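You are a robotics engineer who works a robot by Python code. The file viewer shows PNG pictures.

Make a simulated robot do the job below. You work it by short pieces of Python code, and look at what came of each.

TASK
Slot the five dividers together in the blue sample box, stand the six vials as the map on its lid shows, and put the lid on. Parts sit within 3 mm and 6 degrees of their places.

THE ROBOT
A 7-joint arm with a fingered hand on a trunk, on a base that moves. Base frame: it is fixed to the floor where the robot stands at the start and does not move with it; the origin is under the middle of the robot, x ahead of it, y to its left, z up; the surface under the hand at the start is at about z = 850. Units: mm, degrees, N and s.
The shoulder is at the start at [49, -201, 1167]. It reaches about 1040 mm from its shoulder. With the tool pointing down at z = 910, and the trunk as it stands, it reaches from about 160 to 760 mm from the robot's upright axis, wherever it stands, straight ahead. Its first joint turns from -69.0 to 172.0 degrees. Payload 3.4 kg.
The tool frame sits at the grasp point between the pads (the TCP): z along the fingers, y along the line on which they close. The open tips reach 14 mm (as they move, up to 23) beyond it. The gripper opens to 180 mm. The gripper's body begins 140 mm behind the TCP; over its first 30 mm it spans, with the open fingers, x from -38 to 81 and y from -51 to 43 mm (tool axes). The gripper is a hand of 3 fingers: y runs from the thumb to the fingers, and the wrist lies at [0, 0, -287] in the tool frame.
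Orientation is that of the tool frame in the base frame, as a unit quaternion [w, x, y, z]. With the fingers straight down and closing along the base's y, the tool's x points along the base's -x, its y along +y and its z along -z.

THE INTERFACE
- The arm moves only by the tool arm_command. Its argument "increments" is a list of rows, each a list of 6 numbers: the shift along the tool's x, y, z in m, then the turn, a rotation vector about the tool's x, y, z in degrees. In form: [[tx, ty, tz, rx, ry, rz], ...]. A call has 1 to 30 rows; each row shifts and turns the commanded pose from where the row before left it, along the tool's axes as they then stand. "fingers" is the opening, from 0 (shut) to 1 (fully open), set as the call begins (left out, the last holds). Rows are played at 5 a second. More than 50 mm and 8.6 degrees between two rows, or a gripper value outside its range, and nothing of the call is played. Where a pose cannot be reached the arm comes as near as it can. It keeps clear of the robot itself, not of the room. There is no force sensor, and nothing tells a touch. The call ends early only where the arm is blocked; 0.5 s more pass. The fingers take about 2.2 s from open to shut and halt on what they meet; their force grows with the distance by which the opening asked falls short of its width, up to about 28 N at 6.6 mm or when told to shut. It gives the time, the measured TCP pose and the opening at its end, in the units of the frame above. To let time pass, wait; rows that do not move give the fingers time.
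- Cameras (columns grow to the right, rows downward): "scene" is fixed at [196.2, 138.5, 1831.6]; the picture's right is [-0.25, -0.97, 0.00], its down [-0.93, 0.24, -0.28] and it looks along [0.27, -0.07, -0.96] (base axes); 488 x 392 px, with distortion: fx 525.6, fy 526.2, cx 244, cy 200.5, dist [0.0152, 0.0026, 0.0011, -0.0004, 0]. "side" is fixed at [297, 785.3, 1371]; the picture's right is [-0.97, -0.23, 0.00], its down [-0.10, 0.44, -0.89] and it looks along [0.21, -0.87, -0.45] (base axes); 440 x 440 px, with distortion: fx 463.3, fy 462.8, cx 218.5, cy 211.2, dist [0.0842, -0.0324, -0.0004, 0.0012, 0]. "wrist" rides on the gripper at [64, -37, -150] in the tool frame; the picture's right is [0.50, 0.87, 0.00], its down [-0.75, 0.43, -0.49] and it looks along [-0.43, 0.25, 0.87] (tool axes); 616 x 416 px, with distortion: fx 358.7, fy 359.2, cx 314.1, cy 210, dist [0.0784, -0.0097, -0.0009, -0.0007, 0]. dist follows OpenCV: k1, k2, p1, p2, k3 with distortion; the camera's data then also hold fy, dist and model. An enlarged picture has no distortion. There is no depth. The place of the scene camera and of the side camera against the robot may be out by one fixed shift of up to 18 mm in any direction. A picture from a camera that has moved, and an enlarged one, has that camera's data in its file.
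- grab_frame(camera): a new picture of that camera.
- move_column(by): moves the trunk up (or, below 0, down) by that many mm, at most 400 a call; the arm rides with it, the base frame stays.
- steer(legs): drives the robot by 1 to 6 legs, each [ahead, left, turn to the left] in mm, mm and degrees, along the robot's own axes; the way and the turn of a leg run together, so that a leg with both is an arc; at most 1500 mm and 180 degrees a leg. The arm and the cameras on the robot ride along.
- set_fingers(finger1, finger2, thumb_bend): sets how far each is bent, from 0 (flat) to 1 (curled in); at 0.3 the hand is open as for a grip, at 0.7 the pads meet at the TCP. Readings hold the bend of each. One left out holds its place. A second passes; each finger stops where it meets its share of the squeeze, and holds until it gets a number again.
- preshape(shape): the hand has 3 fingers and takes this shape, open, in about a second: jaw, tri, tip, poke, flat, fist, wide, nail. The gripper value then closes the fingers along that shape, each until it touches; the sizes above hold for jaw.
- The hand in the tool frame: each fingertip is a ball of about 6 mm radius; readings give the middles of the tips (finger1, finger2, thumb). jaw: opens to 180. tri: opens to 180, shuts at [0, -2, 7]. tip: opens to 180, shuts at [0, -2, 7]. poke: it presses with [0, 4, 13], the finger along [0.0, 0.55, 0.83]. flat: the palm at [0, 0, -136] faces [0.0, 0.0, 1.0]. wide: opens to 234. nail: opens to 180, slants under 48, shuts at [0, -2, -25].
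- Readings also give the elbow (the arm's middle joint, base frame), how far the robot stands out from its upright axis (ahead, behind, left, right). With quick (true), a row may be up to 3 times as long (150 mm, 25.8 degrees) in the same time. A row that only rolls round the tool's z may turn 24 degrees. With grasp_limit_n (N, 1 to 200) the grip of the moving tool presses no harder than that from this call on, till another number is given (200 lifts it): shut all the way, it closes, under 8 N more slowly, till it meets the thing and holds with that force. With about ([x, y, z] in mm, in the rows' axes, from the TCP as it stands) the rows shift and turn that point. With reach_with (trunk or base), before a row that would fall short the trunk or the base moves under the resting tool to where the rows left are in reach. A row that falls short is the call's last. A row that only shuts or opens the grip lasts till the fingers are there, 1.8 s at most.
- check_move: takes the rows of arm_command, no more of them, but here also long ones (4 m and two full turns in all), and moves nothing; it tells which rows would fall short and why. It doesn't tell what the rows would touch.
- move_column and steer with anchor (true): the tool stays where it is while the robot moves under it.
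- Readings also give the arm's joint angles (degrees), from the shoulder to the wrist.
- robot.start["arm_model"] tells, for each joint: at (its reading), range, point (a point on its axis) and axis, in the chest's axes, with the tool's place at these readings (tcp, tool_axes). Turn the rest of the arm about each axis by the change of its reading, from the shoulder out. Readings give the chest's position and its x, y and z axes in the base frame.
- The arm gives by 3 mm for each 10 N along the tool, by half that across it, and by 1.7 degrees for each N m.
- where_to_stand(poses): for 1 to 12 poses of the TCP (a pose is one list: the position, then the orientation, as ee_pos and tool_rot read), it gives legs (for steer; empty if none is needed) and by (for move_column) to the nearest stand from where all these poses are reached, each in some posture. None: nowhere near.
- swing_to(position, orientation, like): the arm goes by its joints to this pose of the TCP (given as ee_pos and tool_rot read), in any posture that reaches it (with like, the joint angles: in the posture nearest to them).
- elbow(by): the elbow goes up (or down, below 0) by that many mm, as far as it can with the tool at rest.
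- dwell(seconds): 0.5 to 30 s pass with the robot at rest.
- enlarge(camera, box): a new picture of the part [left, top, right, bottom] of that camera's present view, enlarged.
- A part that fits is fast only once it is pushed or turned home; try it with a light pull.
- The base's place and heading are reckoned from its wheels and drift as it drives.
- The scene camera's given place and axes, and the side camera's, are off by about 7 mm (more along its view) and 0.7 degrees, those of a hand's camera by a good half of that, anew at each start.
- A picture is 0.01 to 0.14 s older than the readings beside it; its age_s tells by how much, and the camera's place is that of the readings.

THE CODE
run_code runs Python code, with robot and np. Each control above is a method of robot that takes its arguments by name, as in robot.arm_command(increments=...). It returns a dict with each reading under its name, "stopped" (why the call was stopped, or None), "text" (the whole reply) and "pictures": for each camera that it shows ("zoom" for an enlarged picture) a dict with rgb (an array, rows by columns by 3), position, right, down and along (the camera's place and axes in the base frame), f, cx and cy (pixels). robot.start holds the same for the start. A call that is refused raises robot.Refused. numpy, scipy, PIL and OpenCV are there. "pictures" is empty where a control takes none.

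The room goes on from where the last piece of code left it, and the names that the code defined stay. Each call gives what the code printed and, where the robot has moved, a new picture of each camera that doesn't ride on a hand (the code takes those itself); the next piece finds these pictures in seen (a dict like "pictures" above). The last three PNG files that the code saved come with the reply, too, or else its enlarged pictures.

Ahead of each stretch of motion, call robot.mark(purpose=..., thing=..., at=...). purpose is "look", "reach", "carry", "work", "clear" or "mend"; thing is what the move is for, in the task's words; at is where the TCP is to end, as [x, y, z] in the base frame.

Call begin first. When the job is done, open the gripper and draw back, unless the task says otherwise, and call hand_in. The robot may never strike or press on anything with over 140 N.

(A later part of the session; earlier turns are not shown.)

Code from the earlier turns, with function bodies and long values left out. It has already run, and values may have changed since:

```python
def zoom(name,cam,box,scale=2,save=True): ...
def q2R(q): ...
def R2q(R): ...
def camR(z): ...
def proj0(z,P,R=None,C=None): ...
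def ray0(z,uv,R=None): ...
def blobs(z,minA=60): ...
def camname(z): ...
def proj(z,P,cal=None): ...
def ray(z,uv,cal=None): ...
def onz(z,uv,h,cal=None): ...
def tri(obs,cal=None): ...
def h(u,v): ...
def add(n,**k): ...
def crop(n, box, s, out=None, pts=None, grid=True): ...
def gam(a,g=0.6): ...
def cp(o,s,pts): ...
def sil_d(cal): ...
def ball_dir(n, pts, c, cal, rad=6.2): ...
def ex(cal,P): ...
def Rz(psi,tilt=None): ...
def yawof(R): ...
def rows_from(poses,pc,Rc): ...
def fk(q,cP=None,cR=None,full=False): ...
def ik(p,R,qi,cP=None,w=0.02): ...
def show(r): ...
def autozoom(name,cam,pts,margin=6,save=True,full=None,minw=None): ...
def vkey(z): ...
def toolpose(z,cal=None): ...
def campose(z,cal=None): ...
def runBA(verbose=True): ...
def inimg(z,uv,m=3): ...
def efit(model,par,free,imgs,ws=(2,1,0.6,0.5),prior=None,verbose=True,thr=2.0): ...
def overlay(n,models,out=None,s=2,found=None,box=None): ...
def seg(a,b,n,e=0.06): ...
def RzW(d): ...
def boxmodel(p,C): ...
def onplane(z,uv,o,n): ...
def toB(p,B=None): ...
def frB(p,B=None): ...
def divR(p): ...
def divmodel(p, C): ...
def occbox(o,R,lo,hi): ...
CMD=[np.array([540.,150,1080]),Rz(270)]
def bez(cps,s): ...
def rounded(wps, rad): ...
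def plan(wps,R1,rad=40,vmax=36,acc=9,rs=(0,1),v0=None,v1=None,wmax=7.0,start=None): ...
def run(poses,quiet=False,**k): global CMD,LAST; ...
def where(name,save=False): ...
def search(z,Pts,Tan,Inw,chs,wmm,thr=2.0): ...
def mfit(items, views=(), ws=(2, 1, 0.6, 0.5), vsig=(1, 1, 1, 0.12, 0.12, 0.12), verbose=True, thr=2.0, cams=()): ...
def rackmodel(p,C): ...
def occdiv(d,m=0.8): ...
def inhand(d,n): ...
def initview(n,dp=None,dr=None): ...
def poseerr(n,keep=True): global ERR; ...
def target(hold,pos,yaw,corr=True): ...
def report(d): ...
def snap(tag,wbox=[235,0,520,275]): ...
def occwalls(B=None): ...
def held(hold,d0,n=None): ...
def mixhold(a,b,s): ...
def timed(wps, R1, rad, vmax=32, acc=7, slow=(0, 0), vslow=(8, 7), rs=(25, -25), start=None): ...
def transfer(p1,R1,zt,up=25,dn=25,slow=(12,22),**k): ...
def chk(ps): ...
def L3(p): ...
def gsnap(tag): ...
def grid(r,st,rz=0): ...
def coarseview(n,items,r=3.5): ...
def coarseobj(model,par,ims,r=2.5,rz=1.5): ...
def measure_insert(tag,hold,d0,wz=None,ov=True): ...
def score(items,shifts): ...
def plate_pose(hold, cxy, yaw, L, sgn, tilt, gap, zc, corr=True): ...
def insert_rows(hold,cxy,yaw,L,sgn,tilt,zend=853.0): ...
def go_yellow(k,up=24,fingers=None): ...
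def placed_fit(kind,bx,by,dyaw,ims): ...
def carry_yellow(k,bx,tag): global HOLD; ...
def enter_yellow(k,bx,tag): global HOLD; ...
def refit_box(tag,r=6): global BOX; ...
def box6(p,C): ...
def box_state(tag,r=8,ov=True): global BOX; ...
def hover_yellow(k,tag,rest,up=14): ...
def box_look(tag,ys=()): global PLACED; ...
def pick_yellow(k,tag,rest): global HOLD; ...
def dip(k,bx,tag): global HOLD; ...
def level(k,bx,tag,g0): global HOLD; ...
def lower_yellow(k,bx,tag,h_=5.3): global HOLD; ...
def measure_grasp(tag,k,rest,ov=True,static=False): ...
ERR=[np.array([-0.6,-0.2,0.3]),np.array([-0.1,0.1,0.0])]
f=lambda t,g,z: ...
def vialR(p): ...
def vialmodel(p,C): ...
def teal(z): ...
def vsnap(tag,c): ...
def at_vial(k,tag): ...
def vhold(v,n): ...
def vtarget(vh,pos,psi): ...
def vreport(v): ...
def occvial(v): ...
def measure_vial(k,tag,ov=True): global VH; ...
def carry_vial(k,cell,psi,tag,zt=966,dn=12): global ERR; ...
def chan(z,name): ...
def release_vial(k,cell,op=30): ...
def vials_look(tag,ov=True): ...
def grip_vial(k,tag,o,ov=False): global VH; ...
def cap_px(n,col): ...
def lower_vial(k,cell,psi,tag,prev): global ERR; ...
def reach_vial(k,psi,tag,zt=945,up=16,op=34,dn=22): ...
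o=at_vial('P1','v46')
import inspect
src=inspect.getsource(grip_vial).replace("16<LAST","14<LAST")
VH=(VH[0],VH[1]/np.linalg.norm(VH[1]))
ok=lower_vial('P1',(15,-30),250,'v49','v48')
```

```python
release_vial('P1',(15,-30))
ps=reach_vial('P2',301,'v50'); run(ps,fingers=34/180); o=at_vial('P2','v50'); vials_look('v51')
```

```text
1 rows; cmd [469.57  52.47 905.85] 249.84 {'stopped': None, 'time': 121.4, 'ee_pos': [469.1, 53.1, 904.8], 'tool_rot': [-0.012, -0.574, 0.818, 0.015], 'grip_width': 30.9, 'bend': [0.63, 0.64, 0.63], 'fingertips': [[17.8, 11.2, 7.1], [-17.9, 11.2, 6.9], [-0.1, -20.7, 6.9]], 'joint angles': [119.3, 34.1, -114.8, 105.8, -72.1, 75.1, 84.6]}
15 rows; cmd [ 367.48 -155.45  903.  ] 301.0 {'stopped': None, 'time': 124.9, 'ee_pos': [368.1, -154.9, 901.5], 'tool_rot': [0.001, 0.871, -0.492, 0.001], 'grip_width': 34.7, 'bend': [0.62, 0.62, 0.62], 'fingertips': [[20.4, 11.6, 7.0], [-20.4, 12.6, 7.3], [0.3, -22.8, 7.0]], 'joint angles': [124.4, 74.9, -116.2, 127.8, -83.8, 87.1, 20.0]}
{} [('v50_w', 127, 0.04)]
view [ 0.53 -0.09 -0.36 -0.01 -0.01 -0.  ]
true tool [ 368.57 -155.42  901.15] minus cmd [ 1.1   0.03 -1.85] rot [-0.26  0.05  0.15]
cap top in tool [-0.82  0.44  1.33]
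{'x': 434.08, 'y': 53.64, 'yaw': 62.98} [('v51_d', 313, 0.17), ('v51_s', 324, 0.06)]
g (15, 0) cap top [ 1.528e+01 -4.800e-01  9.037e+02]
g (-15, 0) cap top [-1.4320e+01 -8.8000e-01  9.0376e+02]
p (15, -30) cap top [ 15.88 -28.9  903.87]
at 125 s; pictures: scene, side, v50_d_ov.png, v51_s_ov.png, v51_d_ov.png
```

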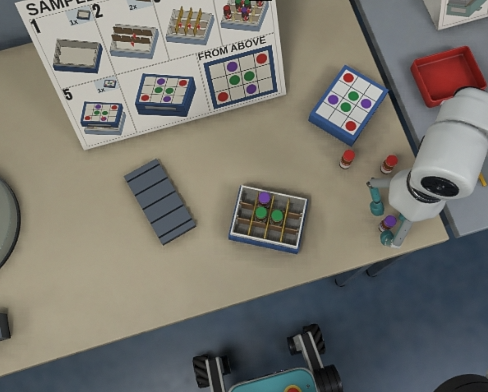

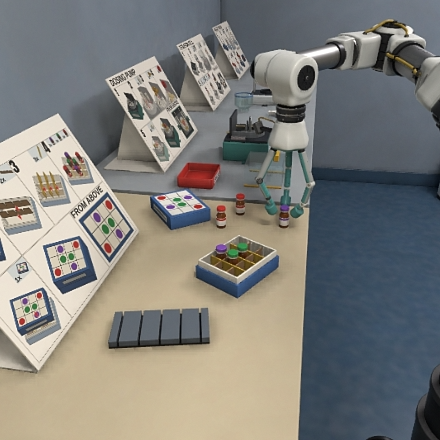

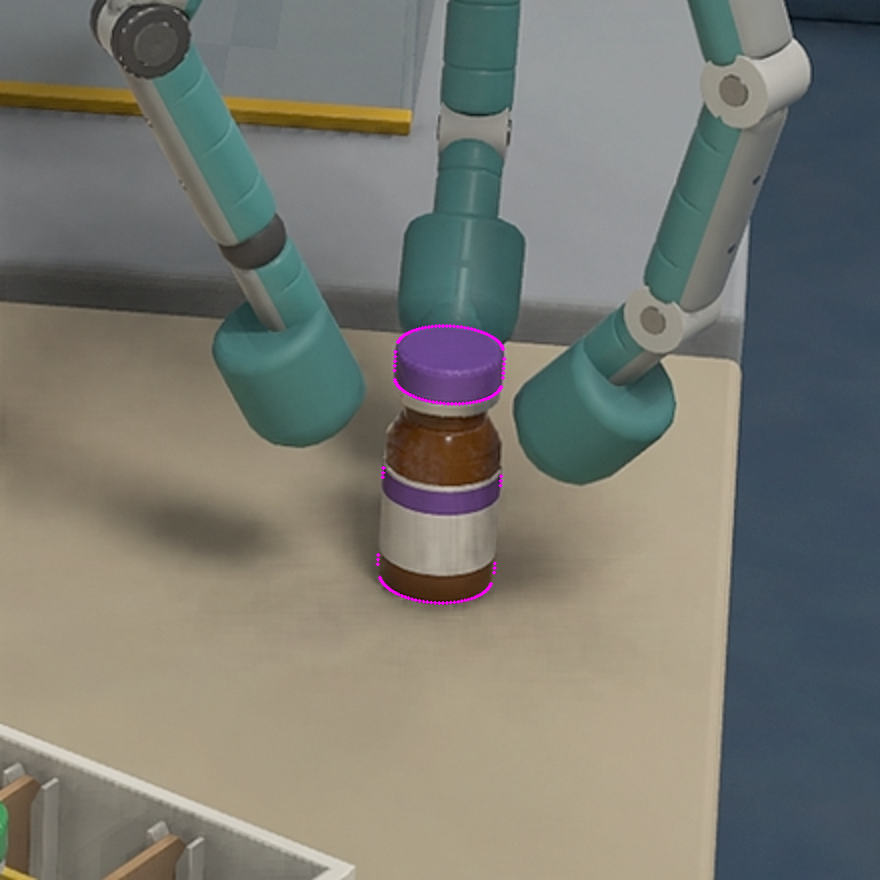

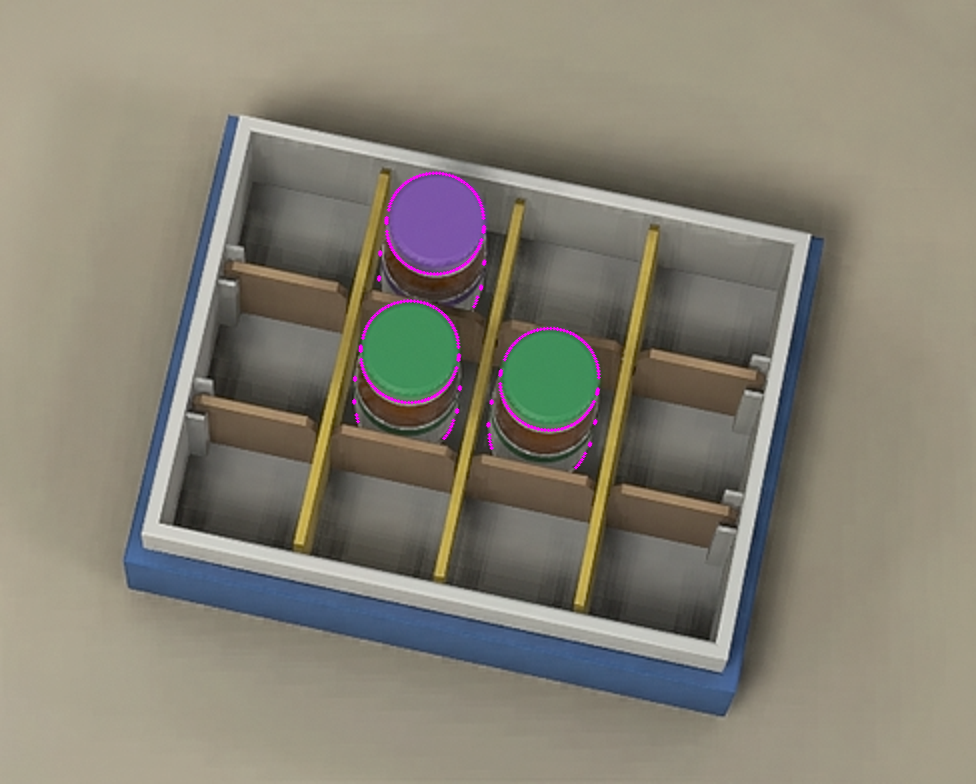

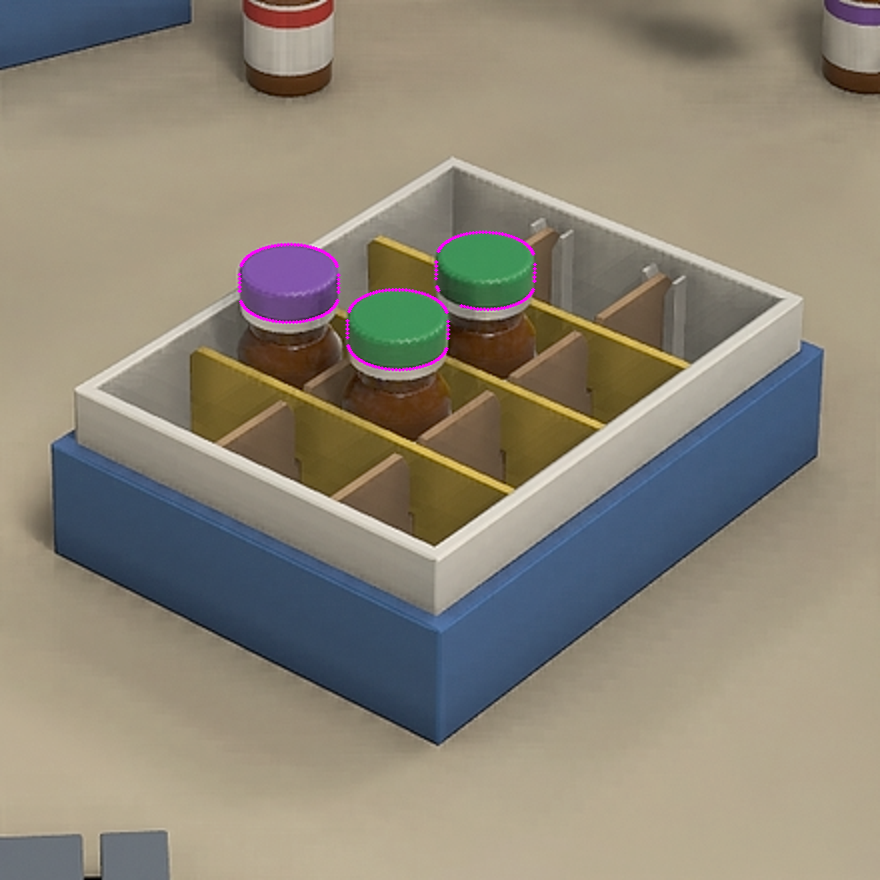

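```python
zoom('lid2_s','scene',[300,58,400,152],save=False); zoom('lid2_d','side',[142,172,218,248],save=False)
src=inspect.getsource(grip_vial) if False else src
src=src.replace("-0.5,1.5","-1.6,1.5"); exec(src)
grip_vial('P2','v52',o)
carry_vial('P2',(-15,30),301,'v53',zt=966,dn=10);
```

```text
1 rows; cmd [ 367.48 -155.45  904.6 ] 301.0 {'stopped': None, 'time': 125.6, 'ee_pos': [367.5, -155.4, 904.1], 'tool_rot': [0.001, 0.871, -0.492, 0.001], 'grip_width': 20.5, 'bend': [0.66, 0.66, 0.65], 'fingertips': [[13.8, 8.3, 6.3], [-13.9, 8.8, 7.2], [-0.5, -15.8, 6.9]], 'joint angles': [124.5, 75.0, -115.9, 127.9, -83.6, 87.3, 20.0]}
{'x': 368.64, 'y': -155.24, 'z': 899.54, 'ax': 0.07, 'ay': 0.57} [('v52_w', 100, 0.09), ('v52_d', 83, 0.08), ('v52_s', 96, 0.22)]
in hand: cap top [-0.13 -0.16  3.21] axis lean (tool x,y) deg [ 0.56 -0.28]
14 rows; cmd [400.24  53.54 946.71] 301.0 {'stopped': None, 'time': 128.9, 'ee_pos': [399.8, 52.9, 948.0], 'tool_rot': [-0.001, 0.871, -0.492, 0.003], 'grip_width': 18.9, 'bend': [0.67, 0.67, 0.66], 'fingertips': [[11.8, 7.0, 6.8], [-11.7, 7.3, 6.6], [0.1, -14.7, 7.4]], 'joint angles': [123.5, 37.2, -109.4, 118.8, -72.3, 78.4, 44.9]}
{'x': 434.15, 'y': 53.64, 'yaw': 63.03} [('v53_d', 293, 0.16), ('v53_s', 232, 0.08)]
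{} [('v53_w', 65, 0.06)]
view [ 0.56 -0.92  0.51  0.   -0.    0.03]
true tool [400.4   52.5  947.09] minus cmd [ 0.16 -1.04  0.38] rot [0.32 0.34 0.14]
predicted
box frame: cap top [-16.11  29.57 943.88] foot [-15.96  29.88 894.38] tilt 0.4
{'x': 401.06, 'y': 53.21, 'z': 944.92, 'ax': -1.19, 'ay': 0.61} [('v53_w', 74, 0.08), ('v53_d', 63, 0.14), ('v53_s', 29, 0.43)]
box frame: cap top [-15.39  29.3  944.92] foot [-16.55  29.3  895.44] tilt 1.33
in hand: cap top [-0.28 -0.92  2.17] axis lean (tool x,y) deg [-0.54 -1.37]
at 129 s; pictures: scene, side, v53_w_ov.png, v53_d_ov.png
```

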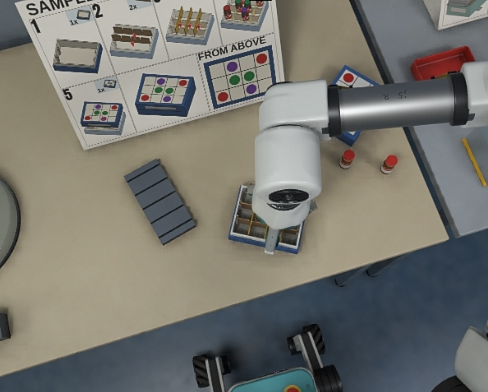

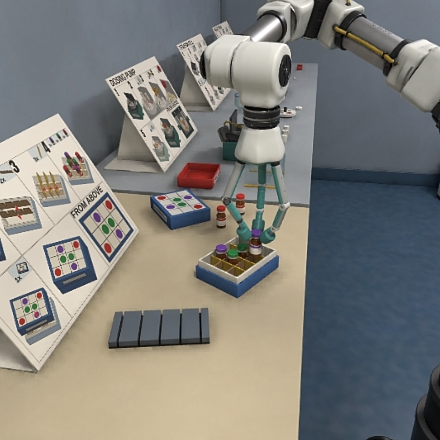

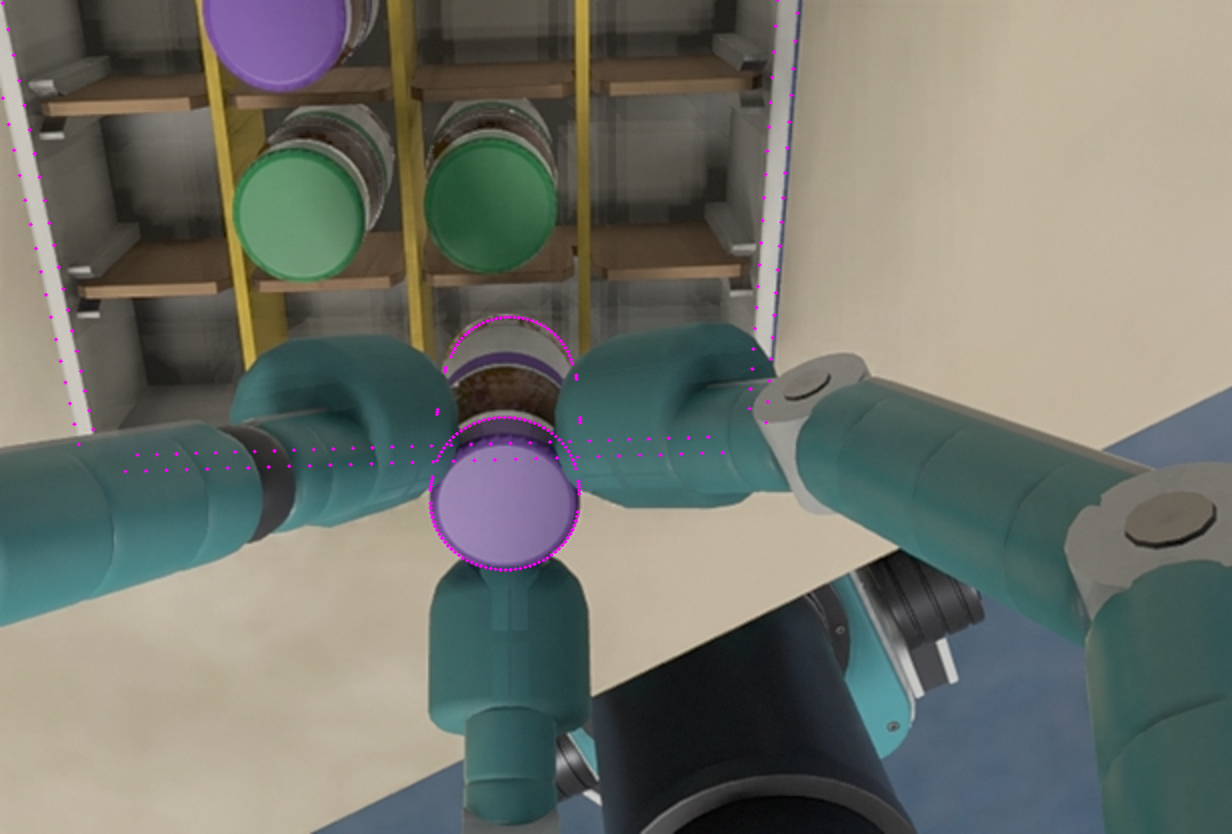

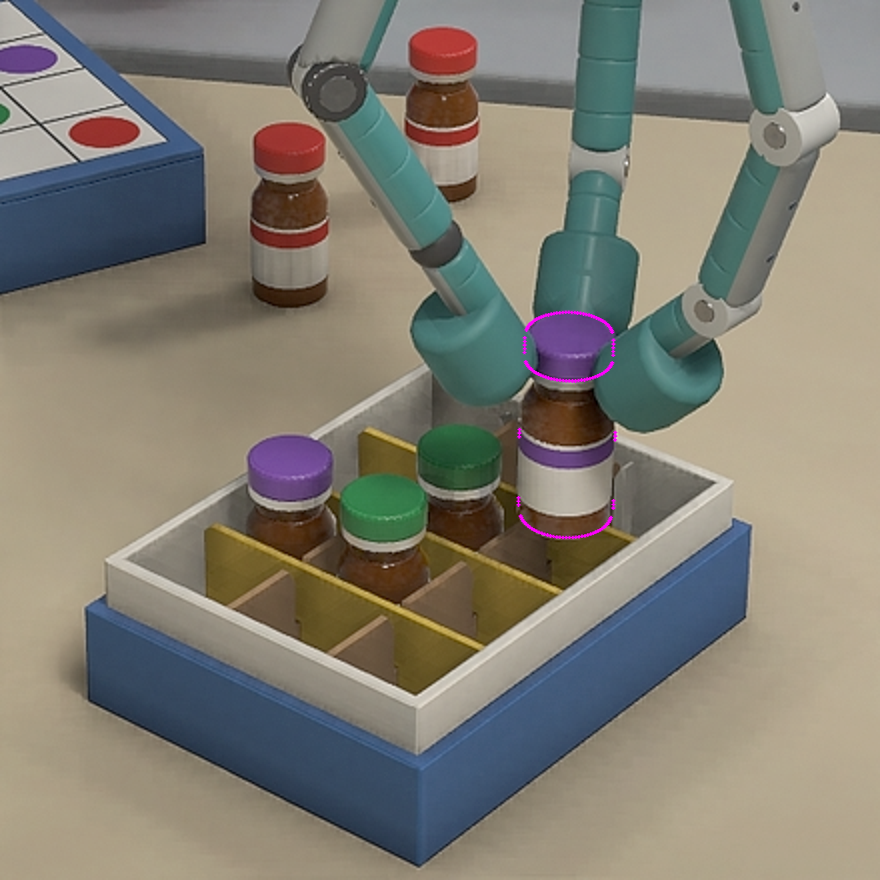

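```python
VH=(VH[0]*0.7+np.array([-0.13,-0.3,2.8])*0.3,VH[1])
ok=lower_vial('P2',(-15,30),301,'v54','v53'); print(ok)
```

```text
8 rows; cmd [399.93  53.79 905.52] 300.87 {'stopped': None, 'time': 130.8, 'ee_pos': [399.7, 54.0, 906.8], 'tool_rot': [-0.012, 0.871, -0.492, 0.005], 'grip_width': 19.7, 'bend': [0.67, 0.67, 0.65], 'fingertips': [[11.8, 7.0, 6.8], [-11.7, 7.3, 6.6], [-0.4, -14.1, 6.1]], 'joint angles': [119.7, 37.4, -111.2, 120.6, -77.9, 74.5, 47.2]}
{'x': 434.09, 'y': 53.66, 'yaw': 62.97} [('v54_d', 238, 0.15), ('v54_s', 211, 0.07)]
true tool [400.07  53.61 907.74] minus cmd [ 0.15 -0.17  2.21] rot [ 0.04 -0.07  0.3 ]
box frame: cap top [-14.7   30.06 905.4 ] foot [-14.75  29.64 855.91] tilt 0.49
cap in wrist picture (array([252.02778455, 249.03631489]), 4103) (array([253.23630908, 251.35733933]), 3999)
False
at 131 s; pictures: scene, side, v54_w_ov.png, v54_d_ov.png
```

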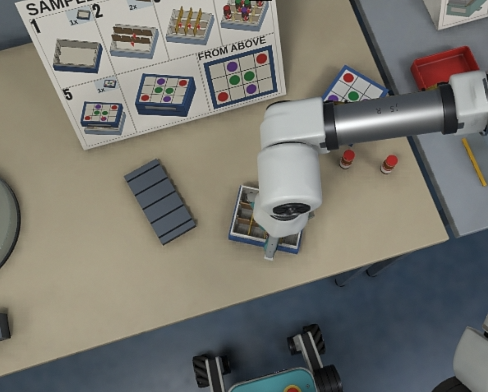

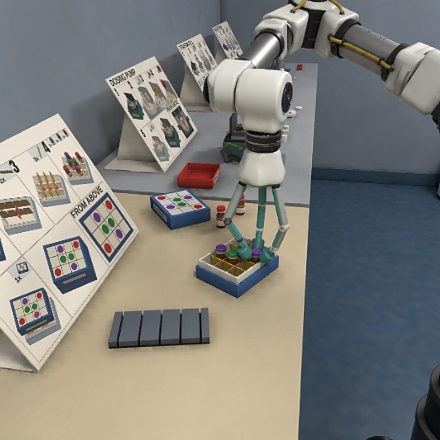

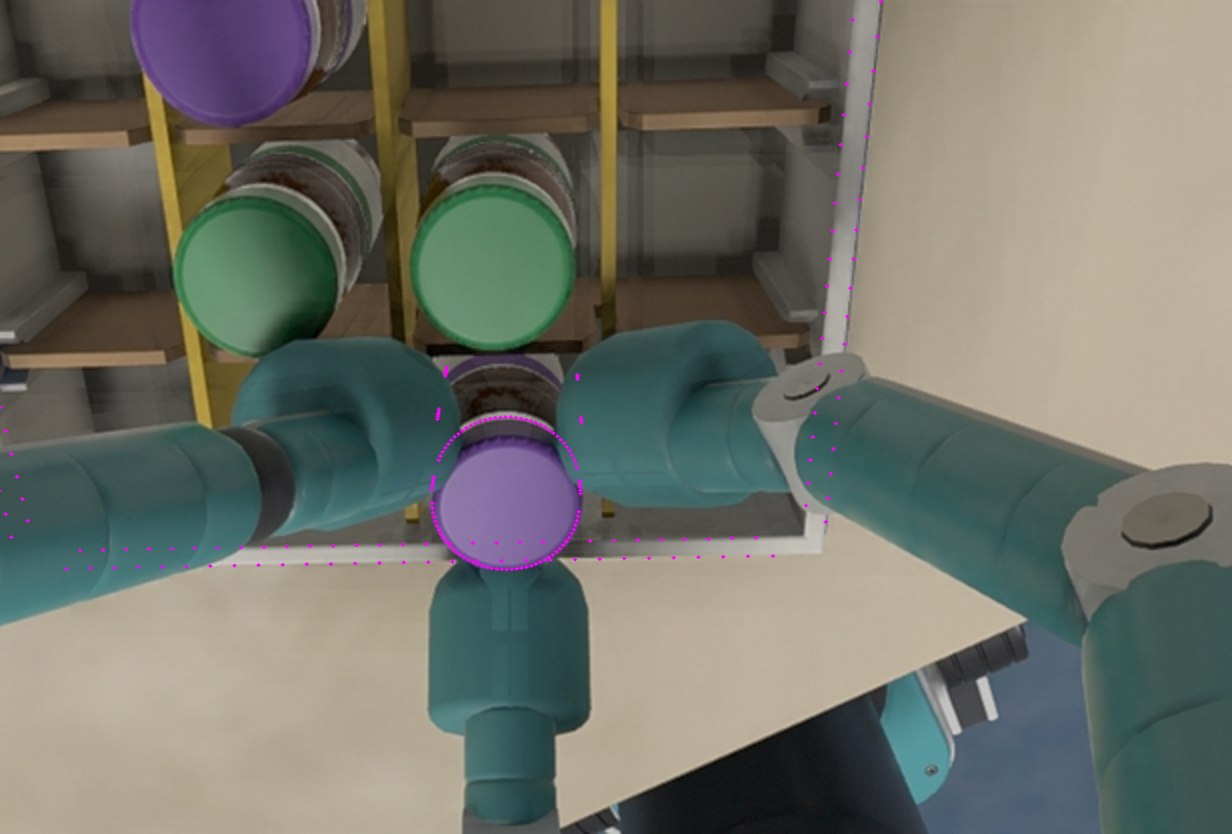

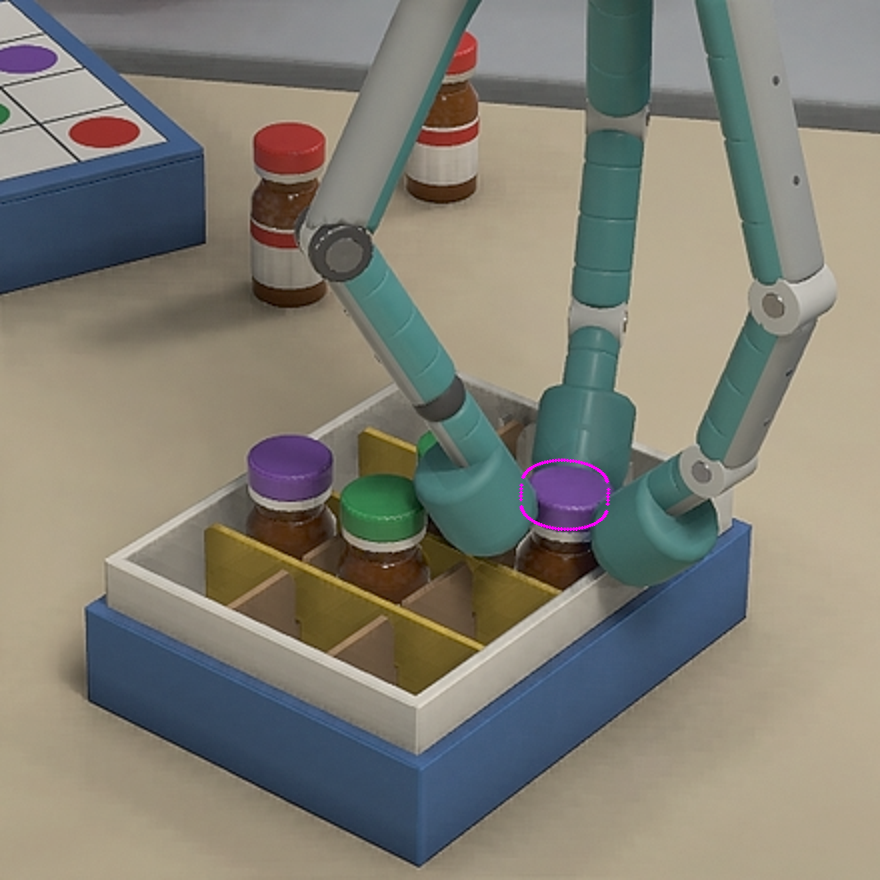

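```python
run([(CMD[0]-[0,0,1.7],CMD[1])])
release_vial('P2',(-15,30))
ps=reach_vial('R1',295,'v55'); run(ps,fingers=34/180); o=at_vial('R1','v55'); vials_look('v56')
```

```text
1 rows; cmd [399.93  53.79 903.82] 300.87 {'stopped': None, 'time': 131.4, 'ee_pos': [398.4, 53.8, 906.8], 'tool_rot': [-0.012, 0.871, -0.492, 0.005], 'grip_width': 20.2, 'bend': [0.67, 0.67, 0.65], 'fingertips': [[12.4, 5.9, 6.8], [-11.7, 7.3, 6.6], [-0.1, -14.5, 6.3]], 'joint angles': [119.7, 37.3, -111.2, 120.7, -78.0, 74.4, 47.4]}
1 rows; cmd [399.93  53.79 903.62] 300.87 {'stopped': None, 'time': 132.7, 'ee_pos': [399.2, 53.1, 904.7], 'tool_rot': [-0.012, 0.871, -0.492, 0.005], 'grip_width': 30.3, 'bend': [0.64, 0.63, 0.63], 'fingertips': [[18.1, 10.6, 7.1], [-19.5, 9.9, 7.2], [-0.2, -20.4, 6.3]], 'joint angles': [119.5, 37.4, -111.3, 120.7, -78.2, 74.3, 47.3]}
15 rows; cmd [ 508.04 -122.6   903.  ] 295.0 {'stopped': None, 'time': 136.3, 'ee_pos': [508.3, -120.7, 902.3], 'tool_rot': [-0.003, 0.844, -0.536, 0.001], 'grip_width': 33.7, 'bend': [0.63, 0.62, 0.63], 'fingertips': [[19.6, 11.4, 7.3], [-20.3, 11.6, 6.6], [0.3, -22.4, 7.3]], 'joint angles': [118.7, 56.3, -115.3, 104.0, -79.5, 81.1, 19.0]}
{} [('v55_w', 136, 0.04)]
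view [ 0.4  -1.22 -1.62  0.   -0.   -0.  ]
true tool [ 508.36 -120.85  902.49] minus cmd [ 0.32  1.75 -0.51] rot [ 0.31 -0.21  0.08]
cap top in tool [1.14 0.56 2.99]
{'x': 434.03, 'y': 53.61, 'yaw': 63.0} [('v56_d', 313, 0.16), ('v56_s', 324, 0.06)]
g (15, 0) cap top [ 1.5350e+01 -4.3000e-01  9.0378e+02]
g (-15, 0) cap top [-14.32  -0.91 903.79]
p (15, -30) cap top [ 15.91 -28.88 903.9 ]
p (-15, 30) cap top [-14.27  31.24 903.98]
at 136 s; pictures: scene, side, v55_d_ov.png, v56_s_ov.png, v56_d_ov.png
```

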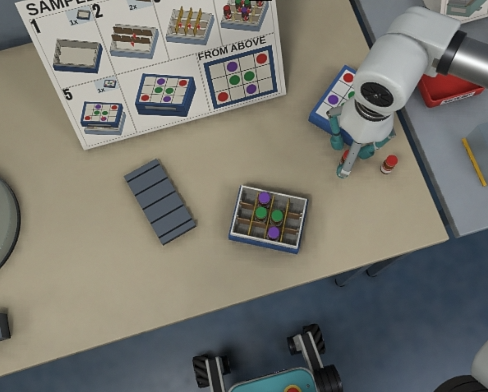

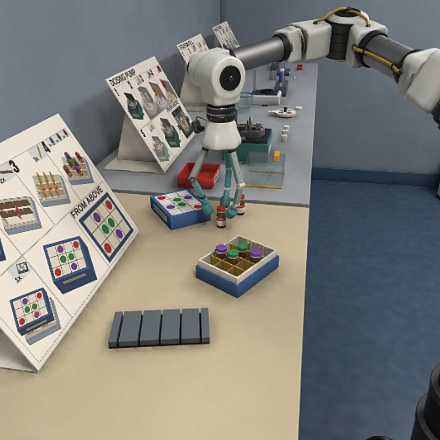

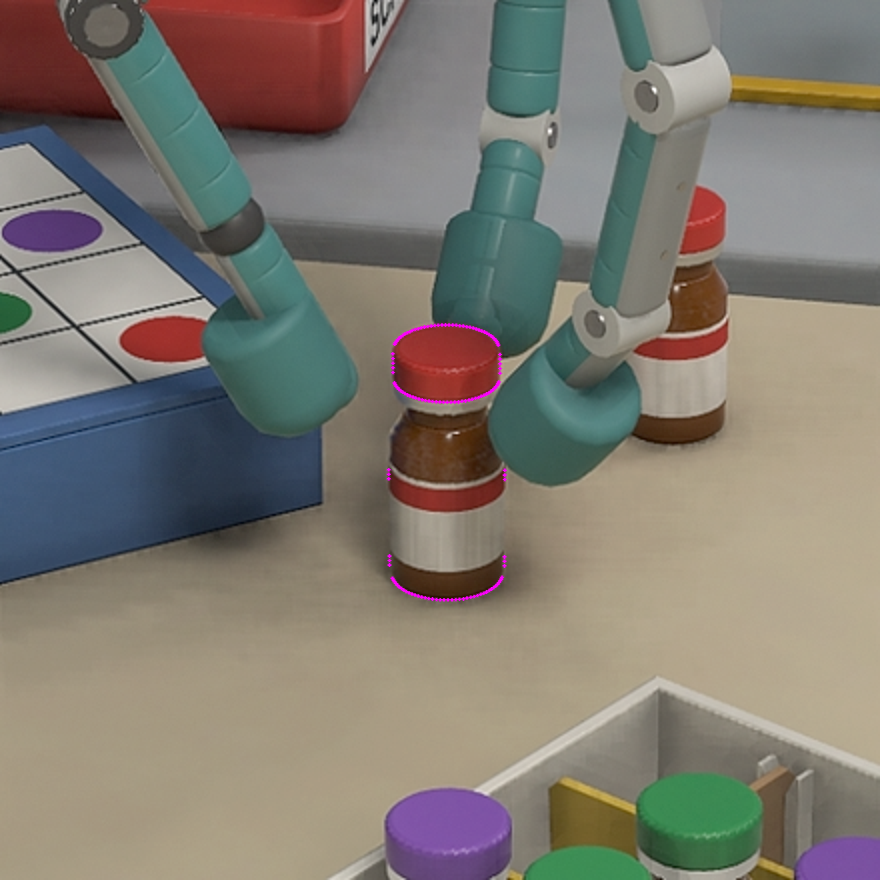

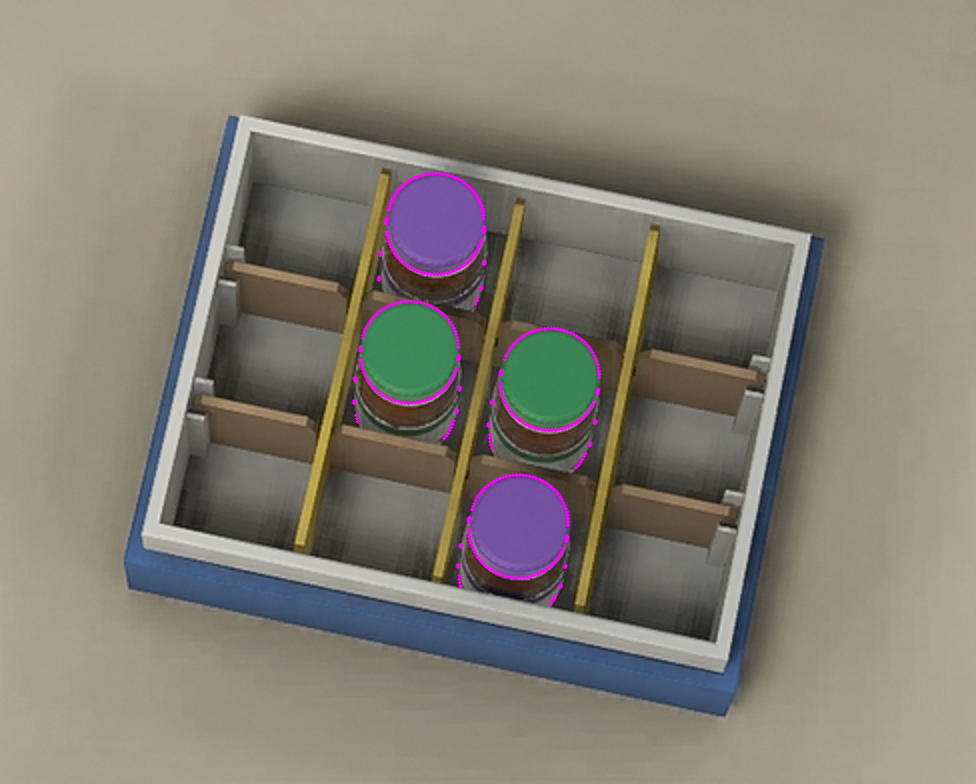

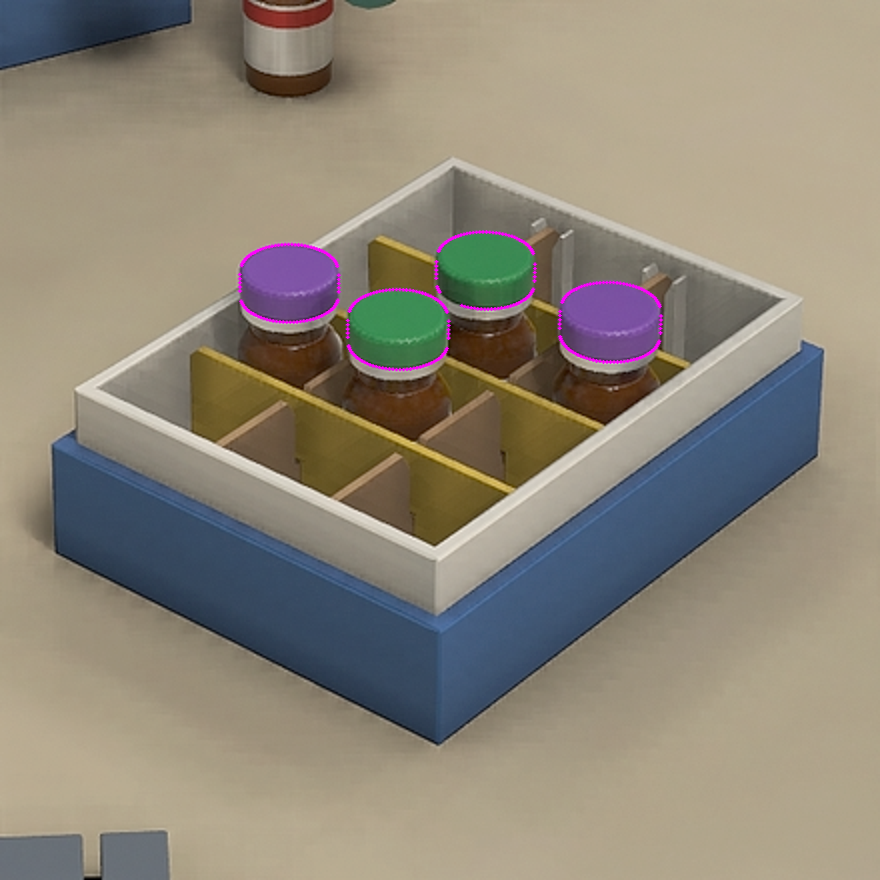

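```python
zoom('lid3_w','wrist',[0,0,616,416],save=False)
grip_vial('R1','v57',o)
carry_vial('R1',(45,30),295,'v58',zt=970,dn=14);
```

```text
1 rows; cmd [ 508.43 -123.42  903.51] 295.0 {'stopped': None, 'time': 137.1, 'ee_pos': [508.1, -122.9, 902.8], 'tool_rot': [-0.004, 0.844, -0.537, 0.0], 'grip_width': 16.1, 'bend': [0.66, 0.65, 0.67], 'fingertips': [[13.9, 8.1, 7.1], [-13.3, 7.8, 8.3], [-0.2, -14.1, 7.7]], 'joint angles': [118.7, 56.5, -115.2, 103.8, -79.5, 81.3, 18.7]}
{'x': 507.74, 'y': -121.99, 'z': 900.04, 'ax': 0.38, 'ay': -0.26} [('v57_w', 102, 0.06), ('v57_d', 81, 0.09), ('v57_s', 35, 0.32)]
in hand: cap top [-0.13  1.06  2.95] axis lean (tool x,y) deg [0.05 0.07]
15 rows; cmd [428.54 107.46 946.45] 295.0 {'stopped': None, 'time': 140.8, 'ee_pos': [427.2, 108.1, 947.4], 'tool_rot': [-0.001, 0.844, -0.537, -0.003], 'grip_width': 17.2, 'bend': [0.67, 0.66, 0.67], 'fingertips': [[11.3, 6.9, 7.0], [-13.1, 6.7, 7.5], [0.2, -13.5, 5.7]], 'joint angles': [121.7, 28.1, -109.1, 109.9, -70.3, 76.9, 50.7]}
{'x': 434.03, 'y': 53.59, 'yaw': 62.98} [('v58_d', 273, 0.2), ('v58_s', 221, 0.07)]
{} [('v58_w', 90, 0.04)]
view [-0.53 -0.21  0.03 -0.02  0.04  0.02]
true tool [427.62 108.45 947.14] minus cmd [-0.93  0.98  0.68] rot [ 0.43  0.31 -0.01]
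predicted
box frame: cap top [ 45.2   31.41 944.19] foot [ 45.45  31.74 894.69] tilt 0.47
{'x': 426.52, 'y': 108.22, 'z': 944.88, 'ax': 0.77, 'ay': -0.6} [('v58_w', 77, 0.07), ('v58_d', 63, 0.46), ('v58_s', 45, 0.41)]
box frame: cap top [ 45.26  31.51 944.88] foot [ 46.08  31.35 895.39] tilt 0.98
in hand: cap top [-0.24  1.08  2.26] axis lean (tool x,y) deg [0.02 0.95]
at 141 s; pictures: scene, side, v58_w_ov.png, v58_d_ov.png
```

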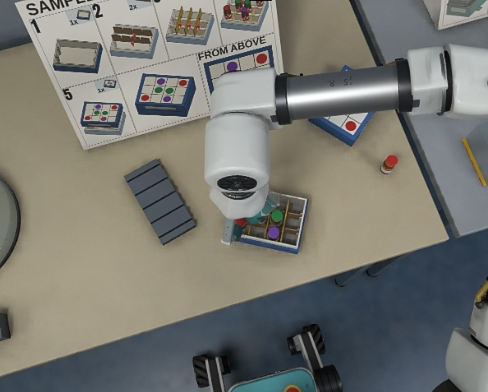

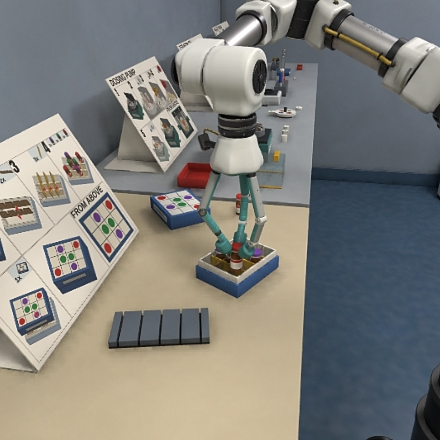

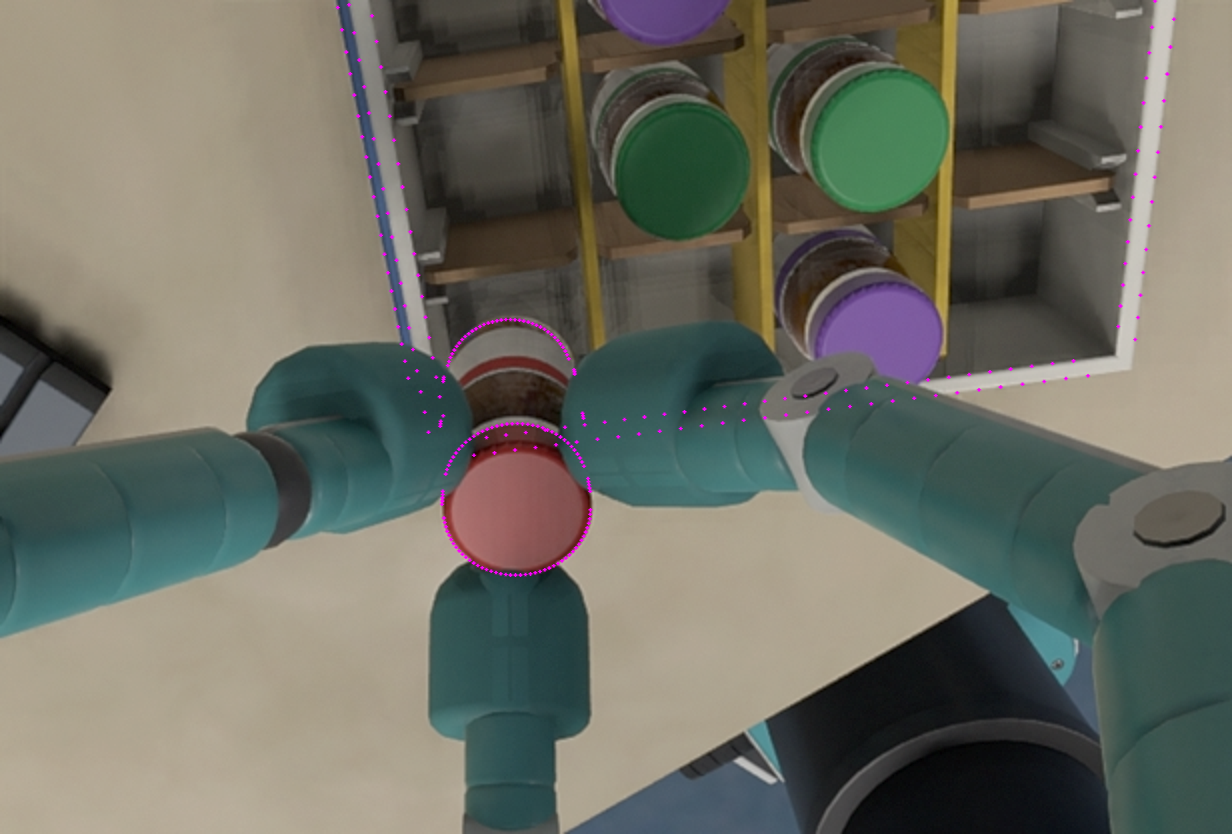

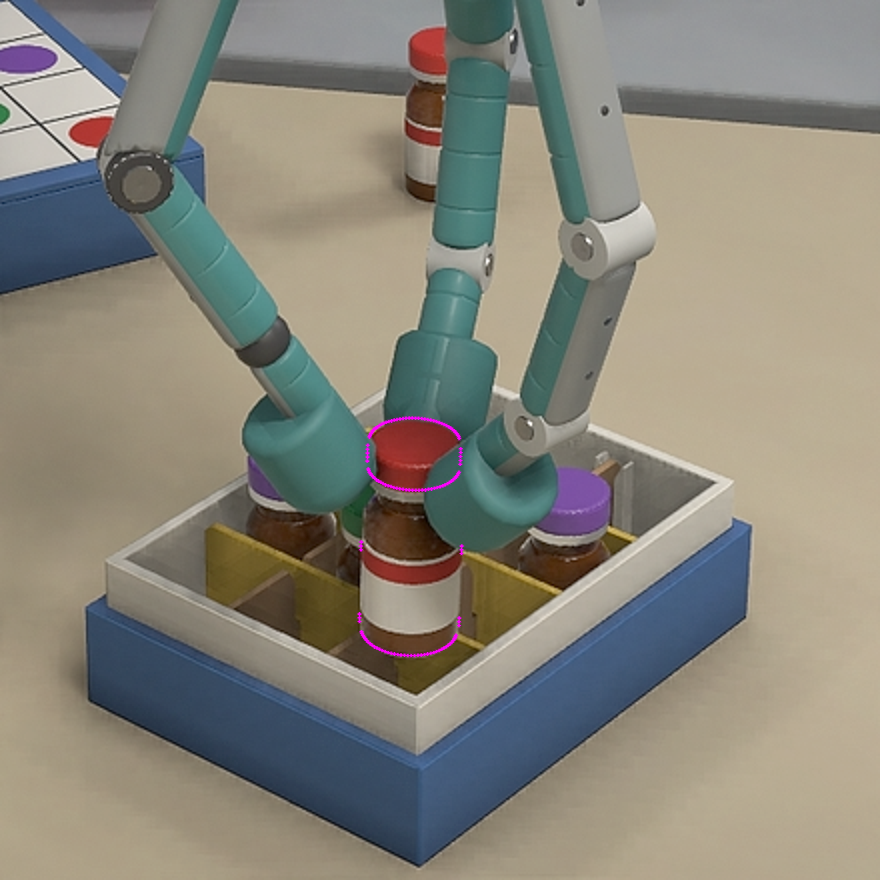

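```python
ERR[0]=ERR[0]+np.array([0,0,0.9])
ok=lower_vial('R1',(45,30),295,'v59','v58'); print(ok)
```

```text
8 rows; cmd [429.44 106.78 904.64] 295.01 {'stopped': None, 'time': 142.6, 'ee_pos': [430.2, 106.5, 906.2], 'tool_rot': [0.008, 0.843, -0.537, -0.002], 'grip_width': 17.5, 'bend': [0.67, 0.66, 0.67], 'fingertips': [[12.1, 8.7, 7.0], [-12.8, 8.3, 6.7], [-0.9, -11.3, 6.5]], 'joint angles': [118.2, 26.9, -111.2, 109.7, -74.0, 74.7, 51.7]}
{'x': 434.0, 'y': 53.64, 'yaw': 63.02} [('v59_d', 249, 0.2), ('v59_s', 227, 0.07)]
true tool [429.36 107.17 906.14] minus cmd [-0.08  0.39  1.5 ] rot [ 0.28  0.14 -0.02]
box frame: cap top [ 44.87  29.29 903.9 ] foot [ 44.82  29.11 854.4 ] tilt 0.22
cap in wrist picture (array([258.70518442, 251.48362136]), 3877) (array([259.26111539, 253.1845284 ]), 3891)
True
at 143 s; pictures: scene, side, v59_w_ov.png, v59_d_ov.png
```

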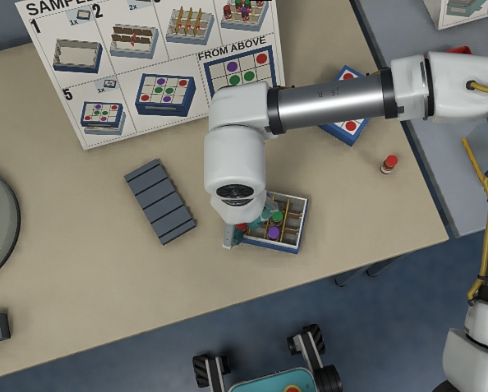

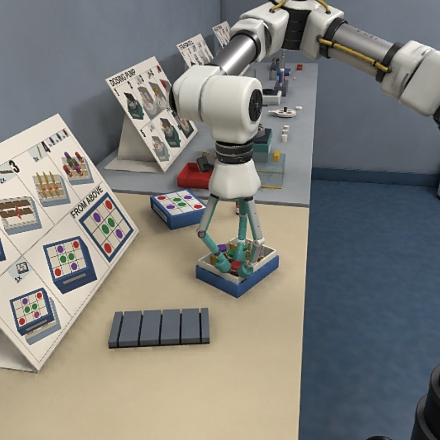

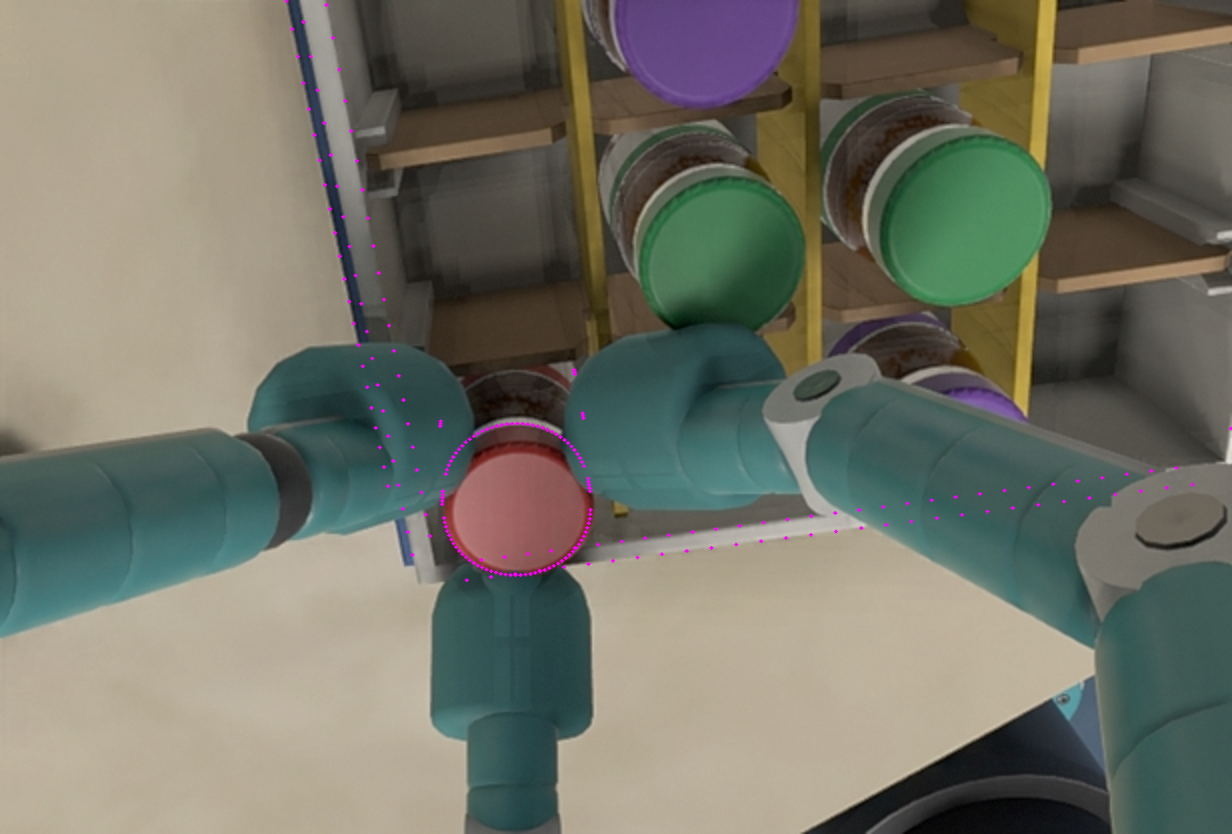

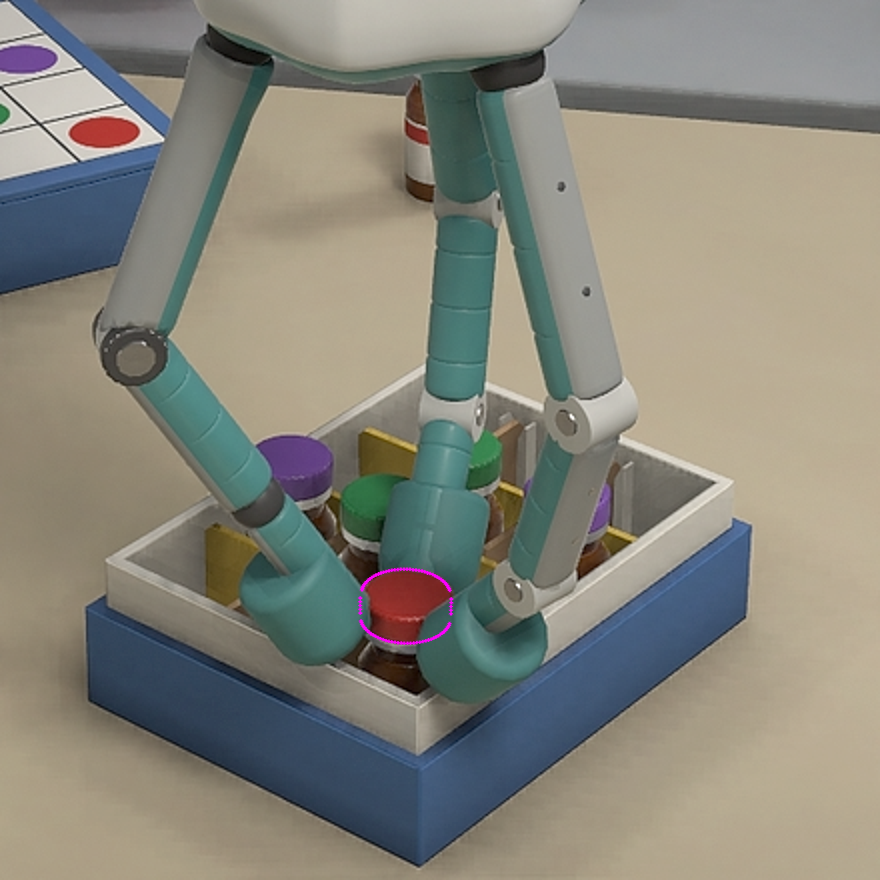

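```python
release_vial('R1',(45,30))
ps=reach_vial('R2',306,'v60'); run(ps,fingers=34/180); o=at_vial('R2','v60'); vials_look('v61')
```

```text
1 rows; cmd [429.44 106.78 904.44] 295.01 {'stopped': None, 'time': 143.9, 'ee_pos': [428.7, 107.7, 906.2], 'tool_rot': [0.008, 0.843, -0.537, -0.003], 'grip_width': 31.3, 'bend': [0.63, 0.63, 0.63], 'fingertips': [[17.8, 10.5, 7.1], [-19.1, 10.0, 7.1], [0.5, -21.2, 7.1]], 'joint angles': [118.1, 26.8, -111.3, 109.7, -74.0, 74.6, 51.9]}
18 rows; cmd [ 477.77 -196.68  903.  ] 306.0 {'stopped': None, 'time': 148.0, 'ee_pos': [476.0, -196.2, 904.3], 'tool_rot': [-0.001, 0.891, -0.453, -0.001], 'grip_width': 35.3, 'bend': [0.63, 0.63, 0.62], 'fingertips': [[20.2, 12.6, 7.0], [-20.3, 10.3, 6.9], [0.3, -23.1, 7.3]], 'joint angles': [119.5, 68.3, -114.5, 107.1, -82.7, 85.4, 0.7]}
{} [('v60_w', 127, 0.05)]
view [ 2.13 -0.83 -0.58 -0.01 -0.01 -0.  ]
true tool [ 477.12 -195.81  903.23] minus cmd [-0.66  0.87  0.23] rot [ 0.01  0.07 -0.04]
cap top in tool [ 0.86 -0.56  3.7 ]
{'x': 434.02, 'y': 53.62, 'yaw': 63.0} [('v61_d', 313, 0.17), ('v61_s', 324, 0.06)]
g (15, 0) cap top [ 1.5320e+01 -4.5000e-01  9.0375e+02]
g (-15, 0) cap top [-1.4440e+01 -8.3000e-01  9.0375e+02]
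p (15, -30) cap top [ 15.61 -29.17 903.65]
p (-15, 30) cap top [-14.41  31.1  903.88]
r (45, 30) cap top [ 44.85  29.98 904.06]
at 148 s; pictures: scene, side, v60_d_ov.png, v61_s_ov.png, v61_d_ov.png
```

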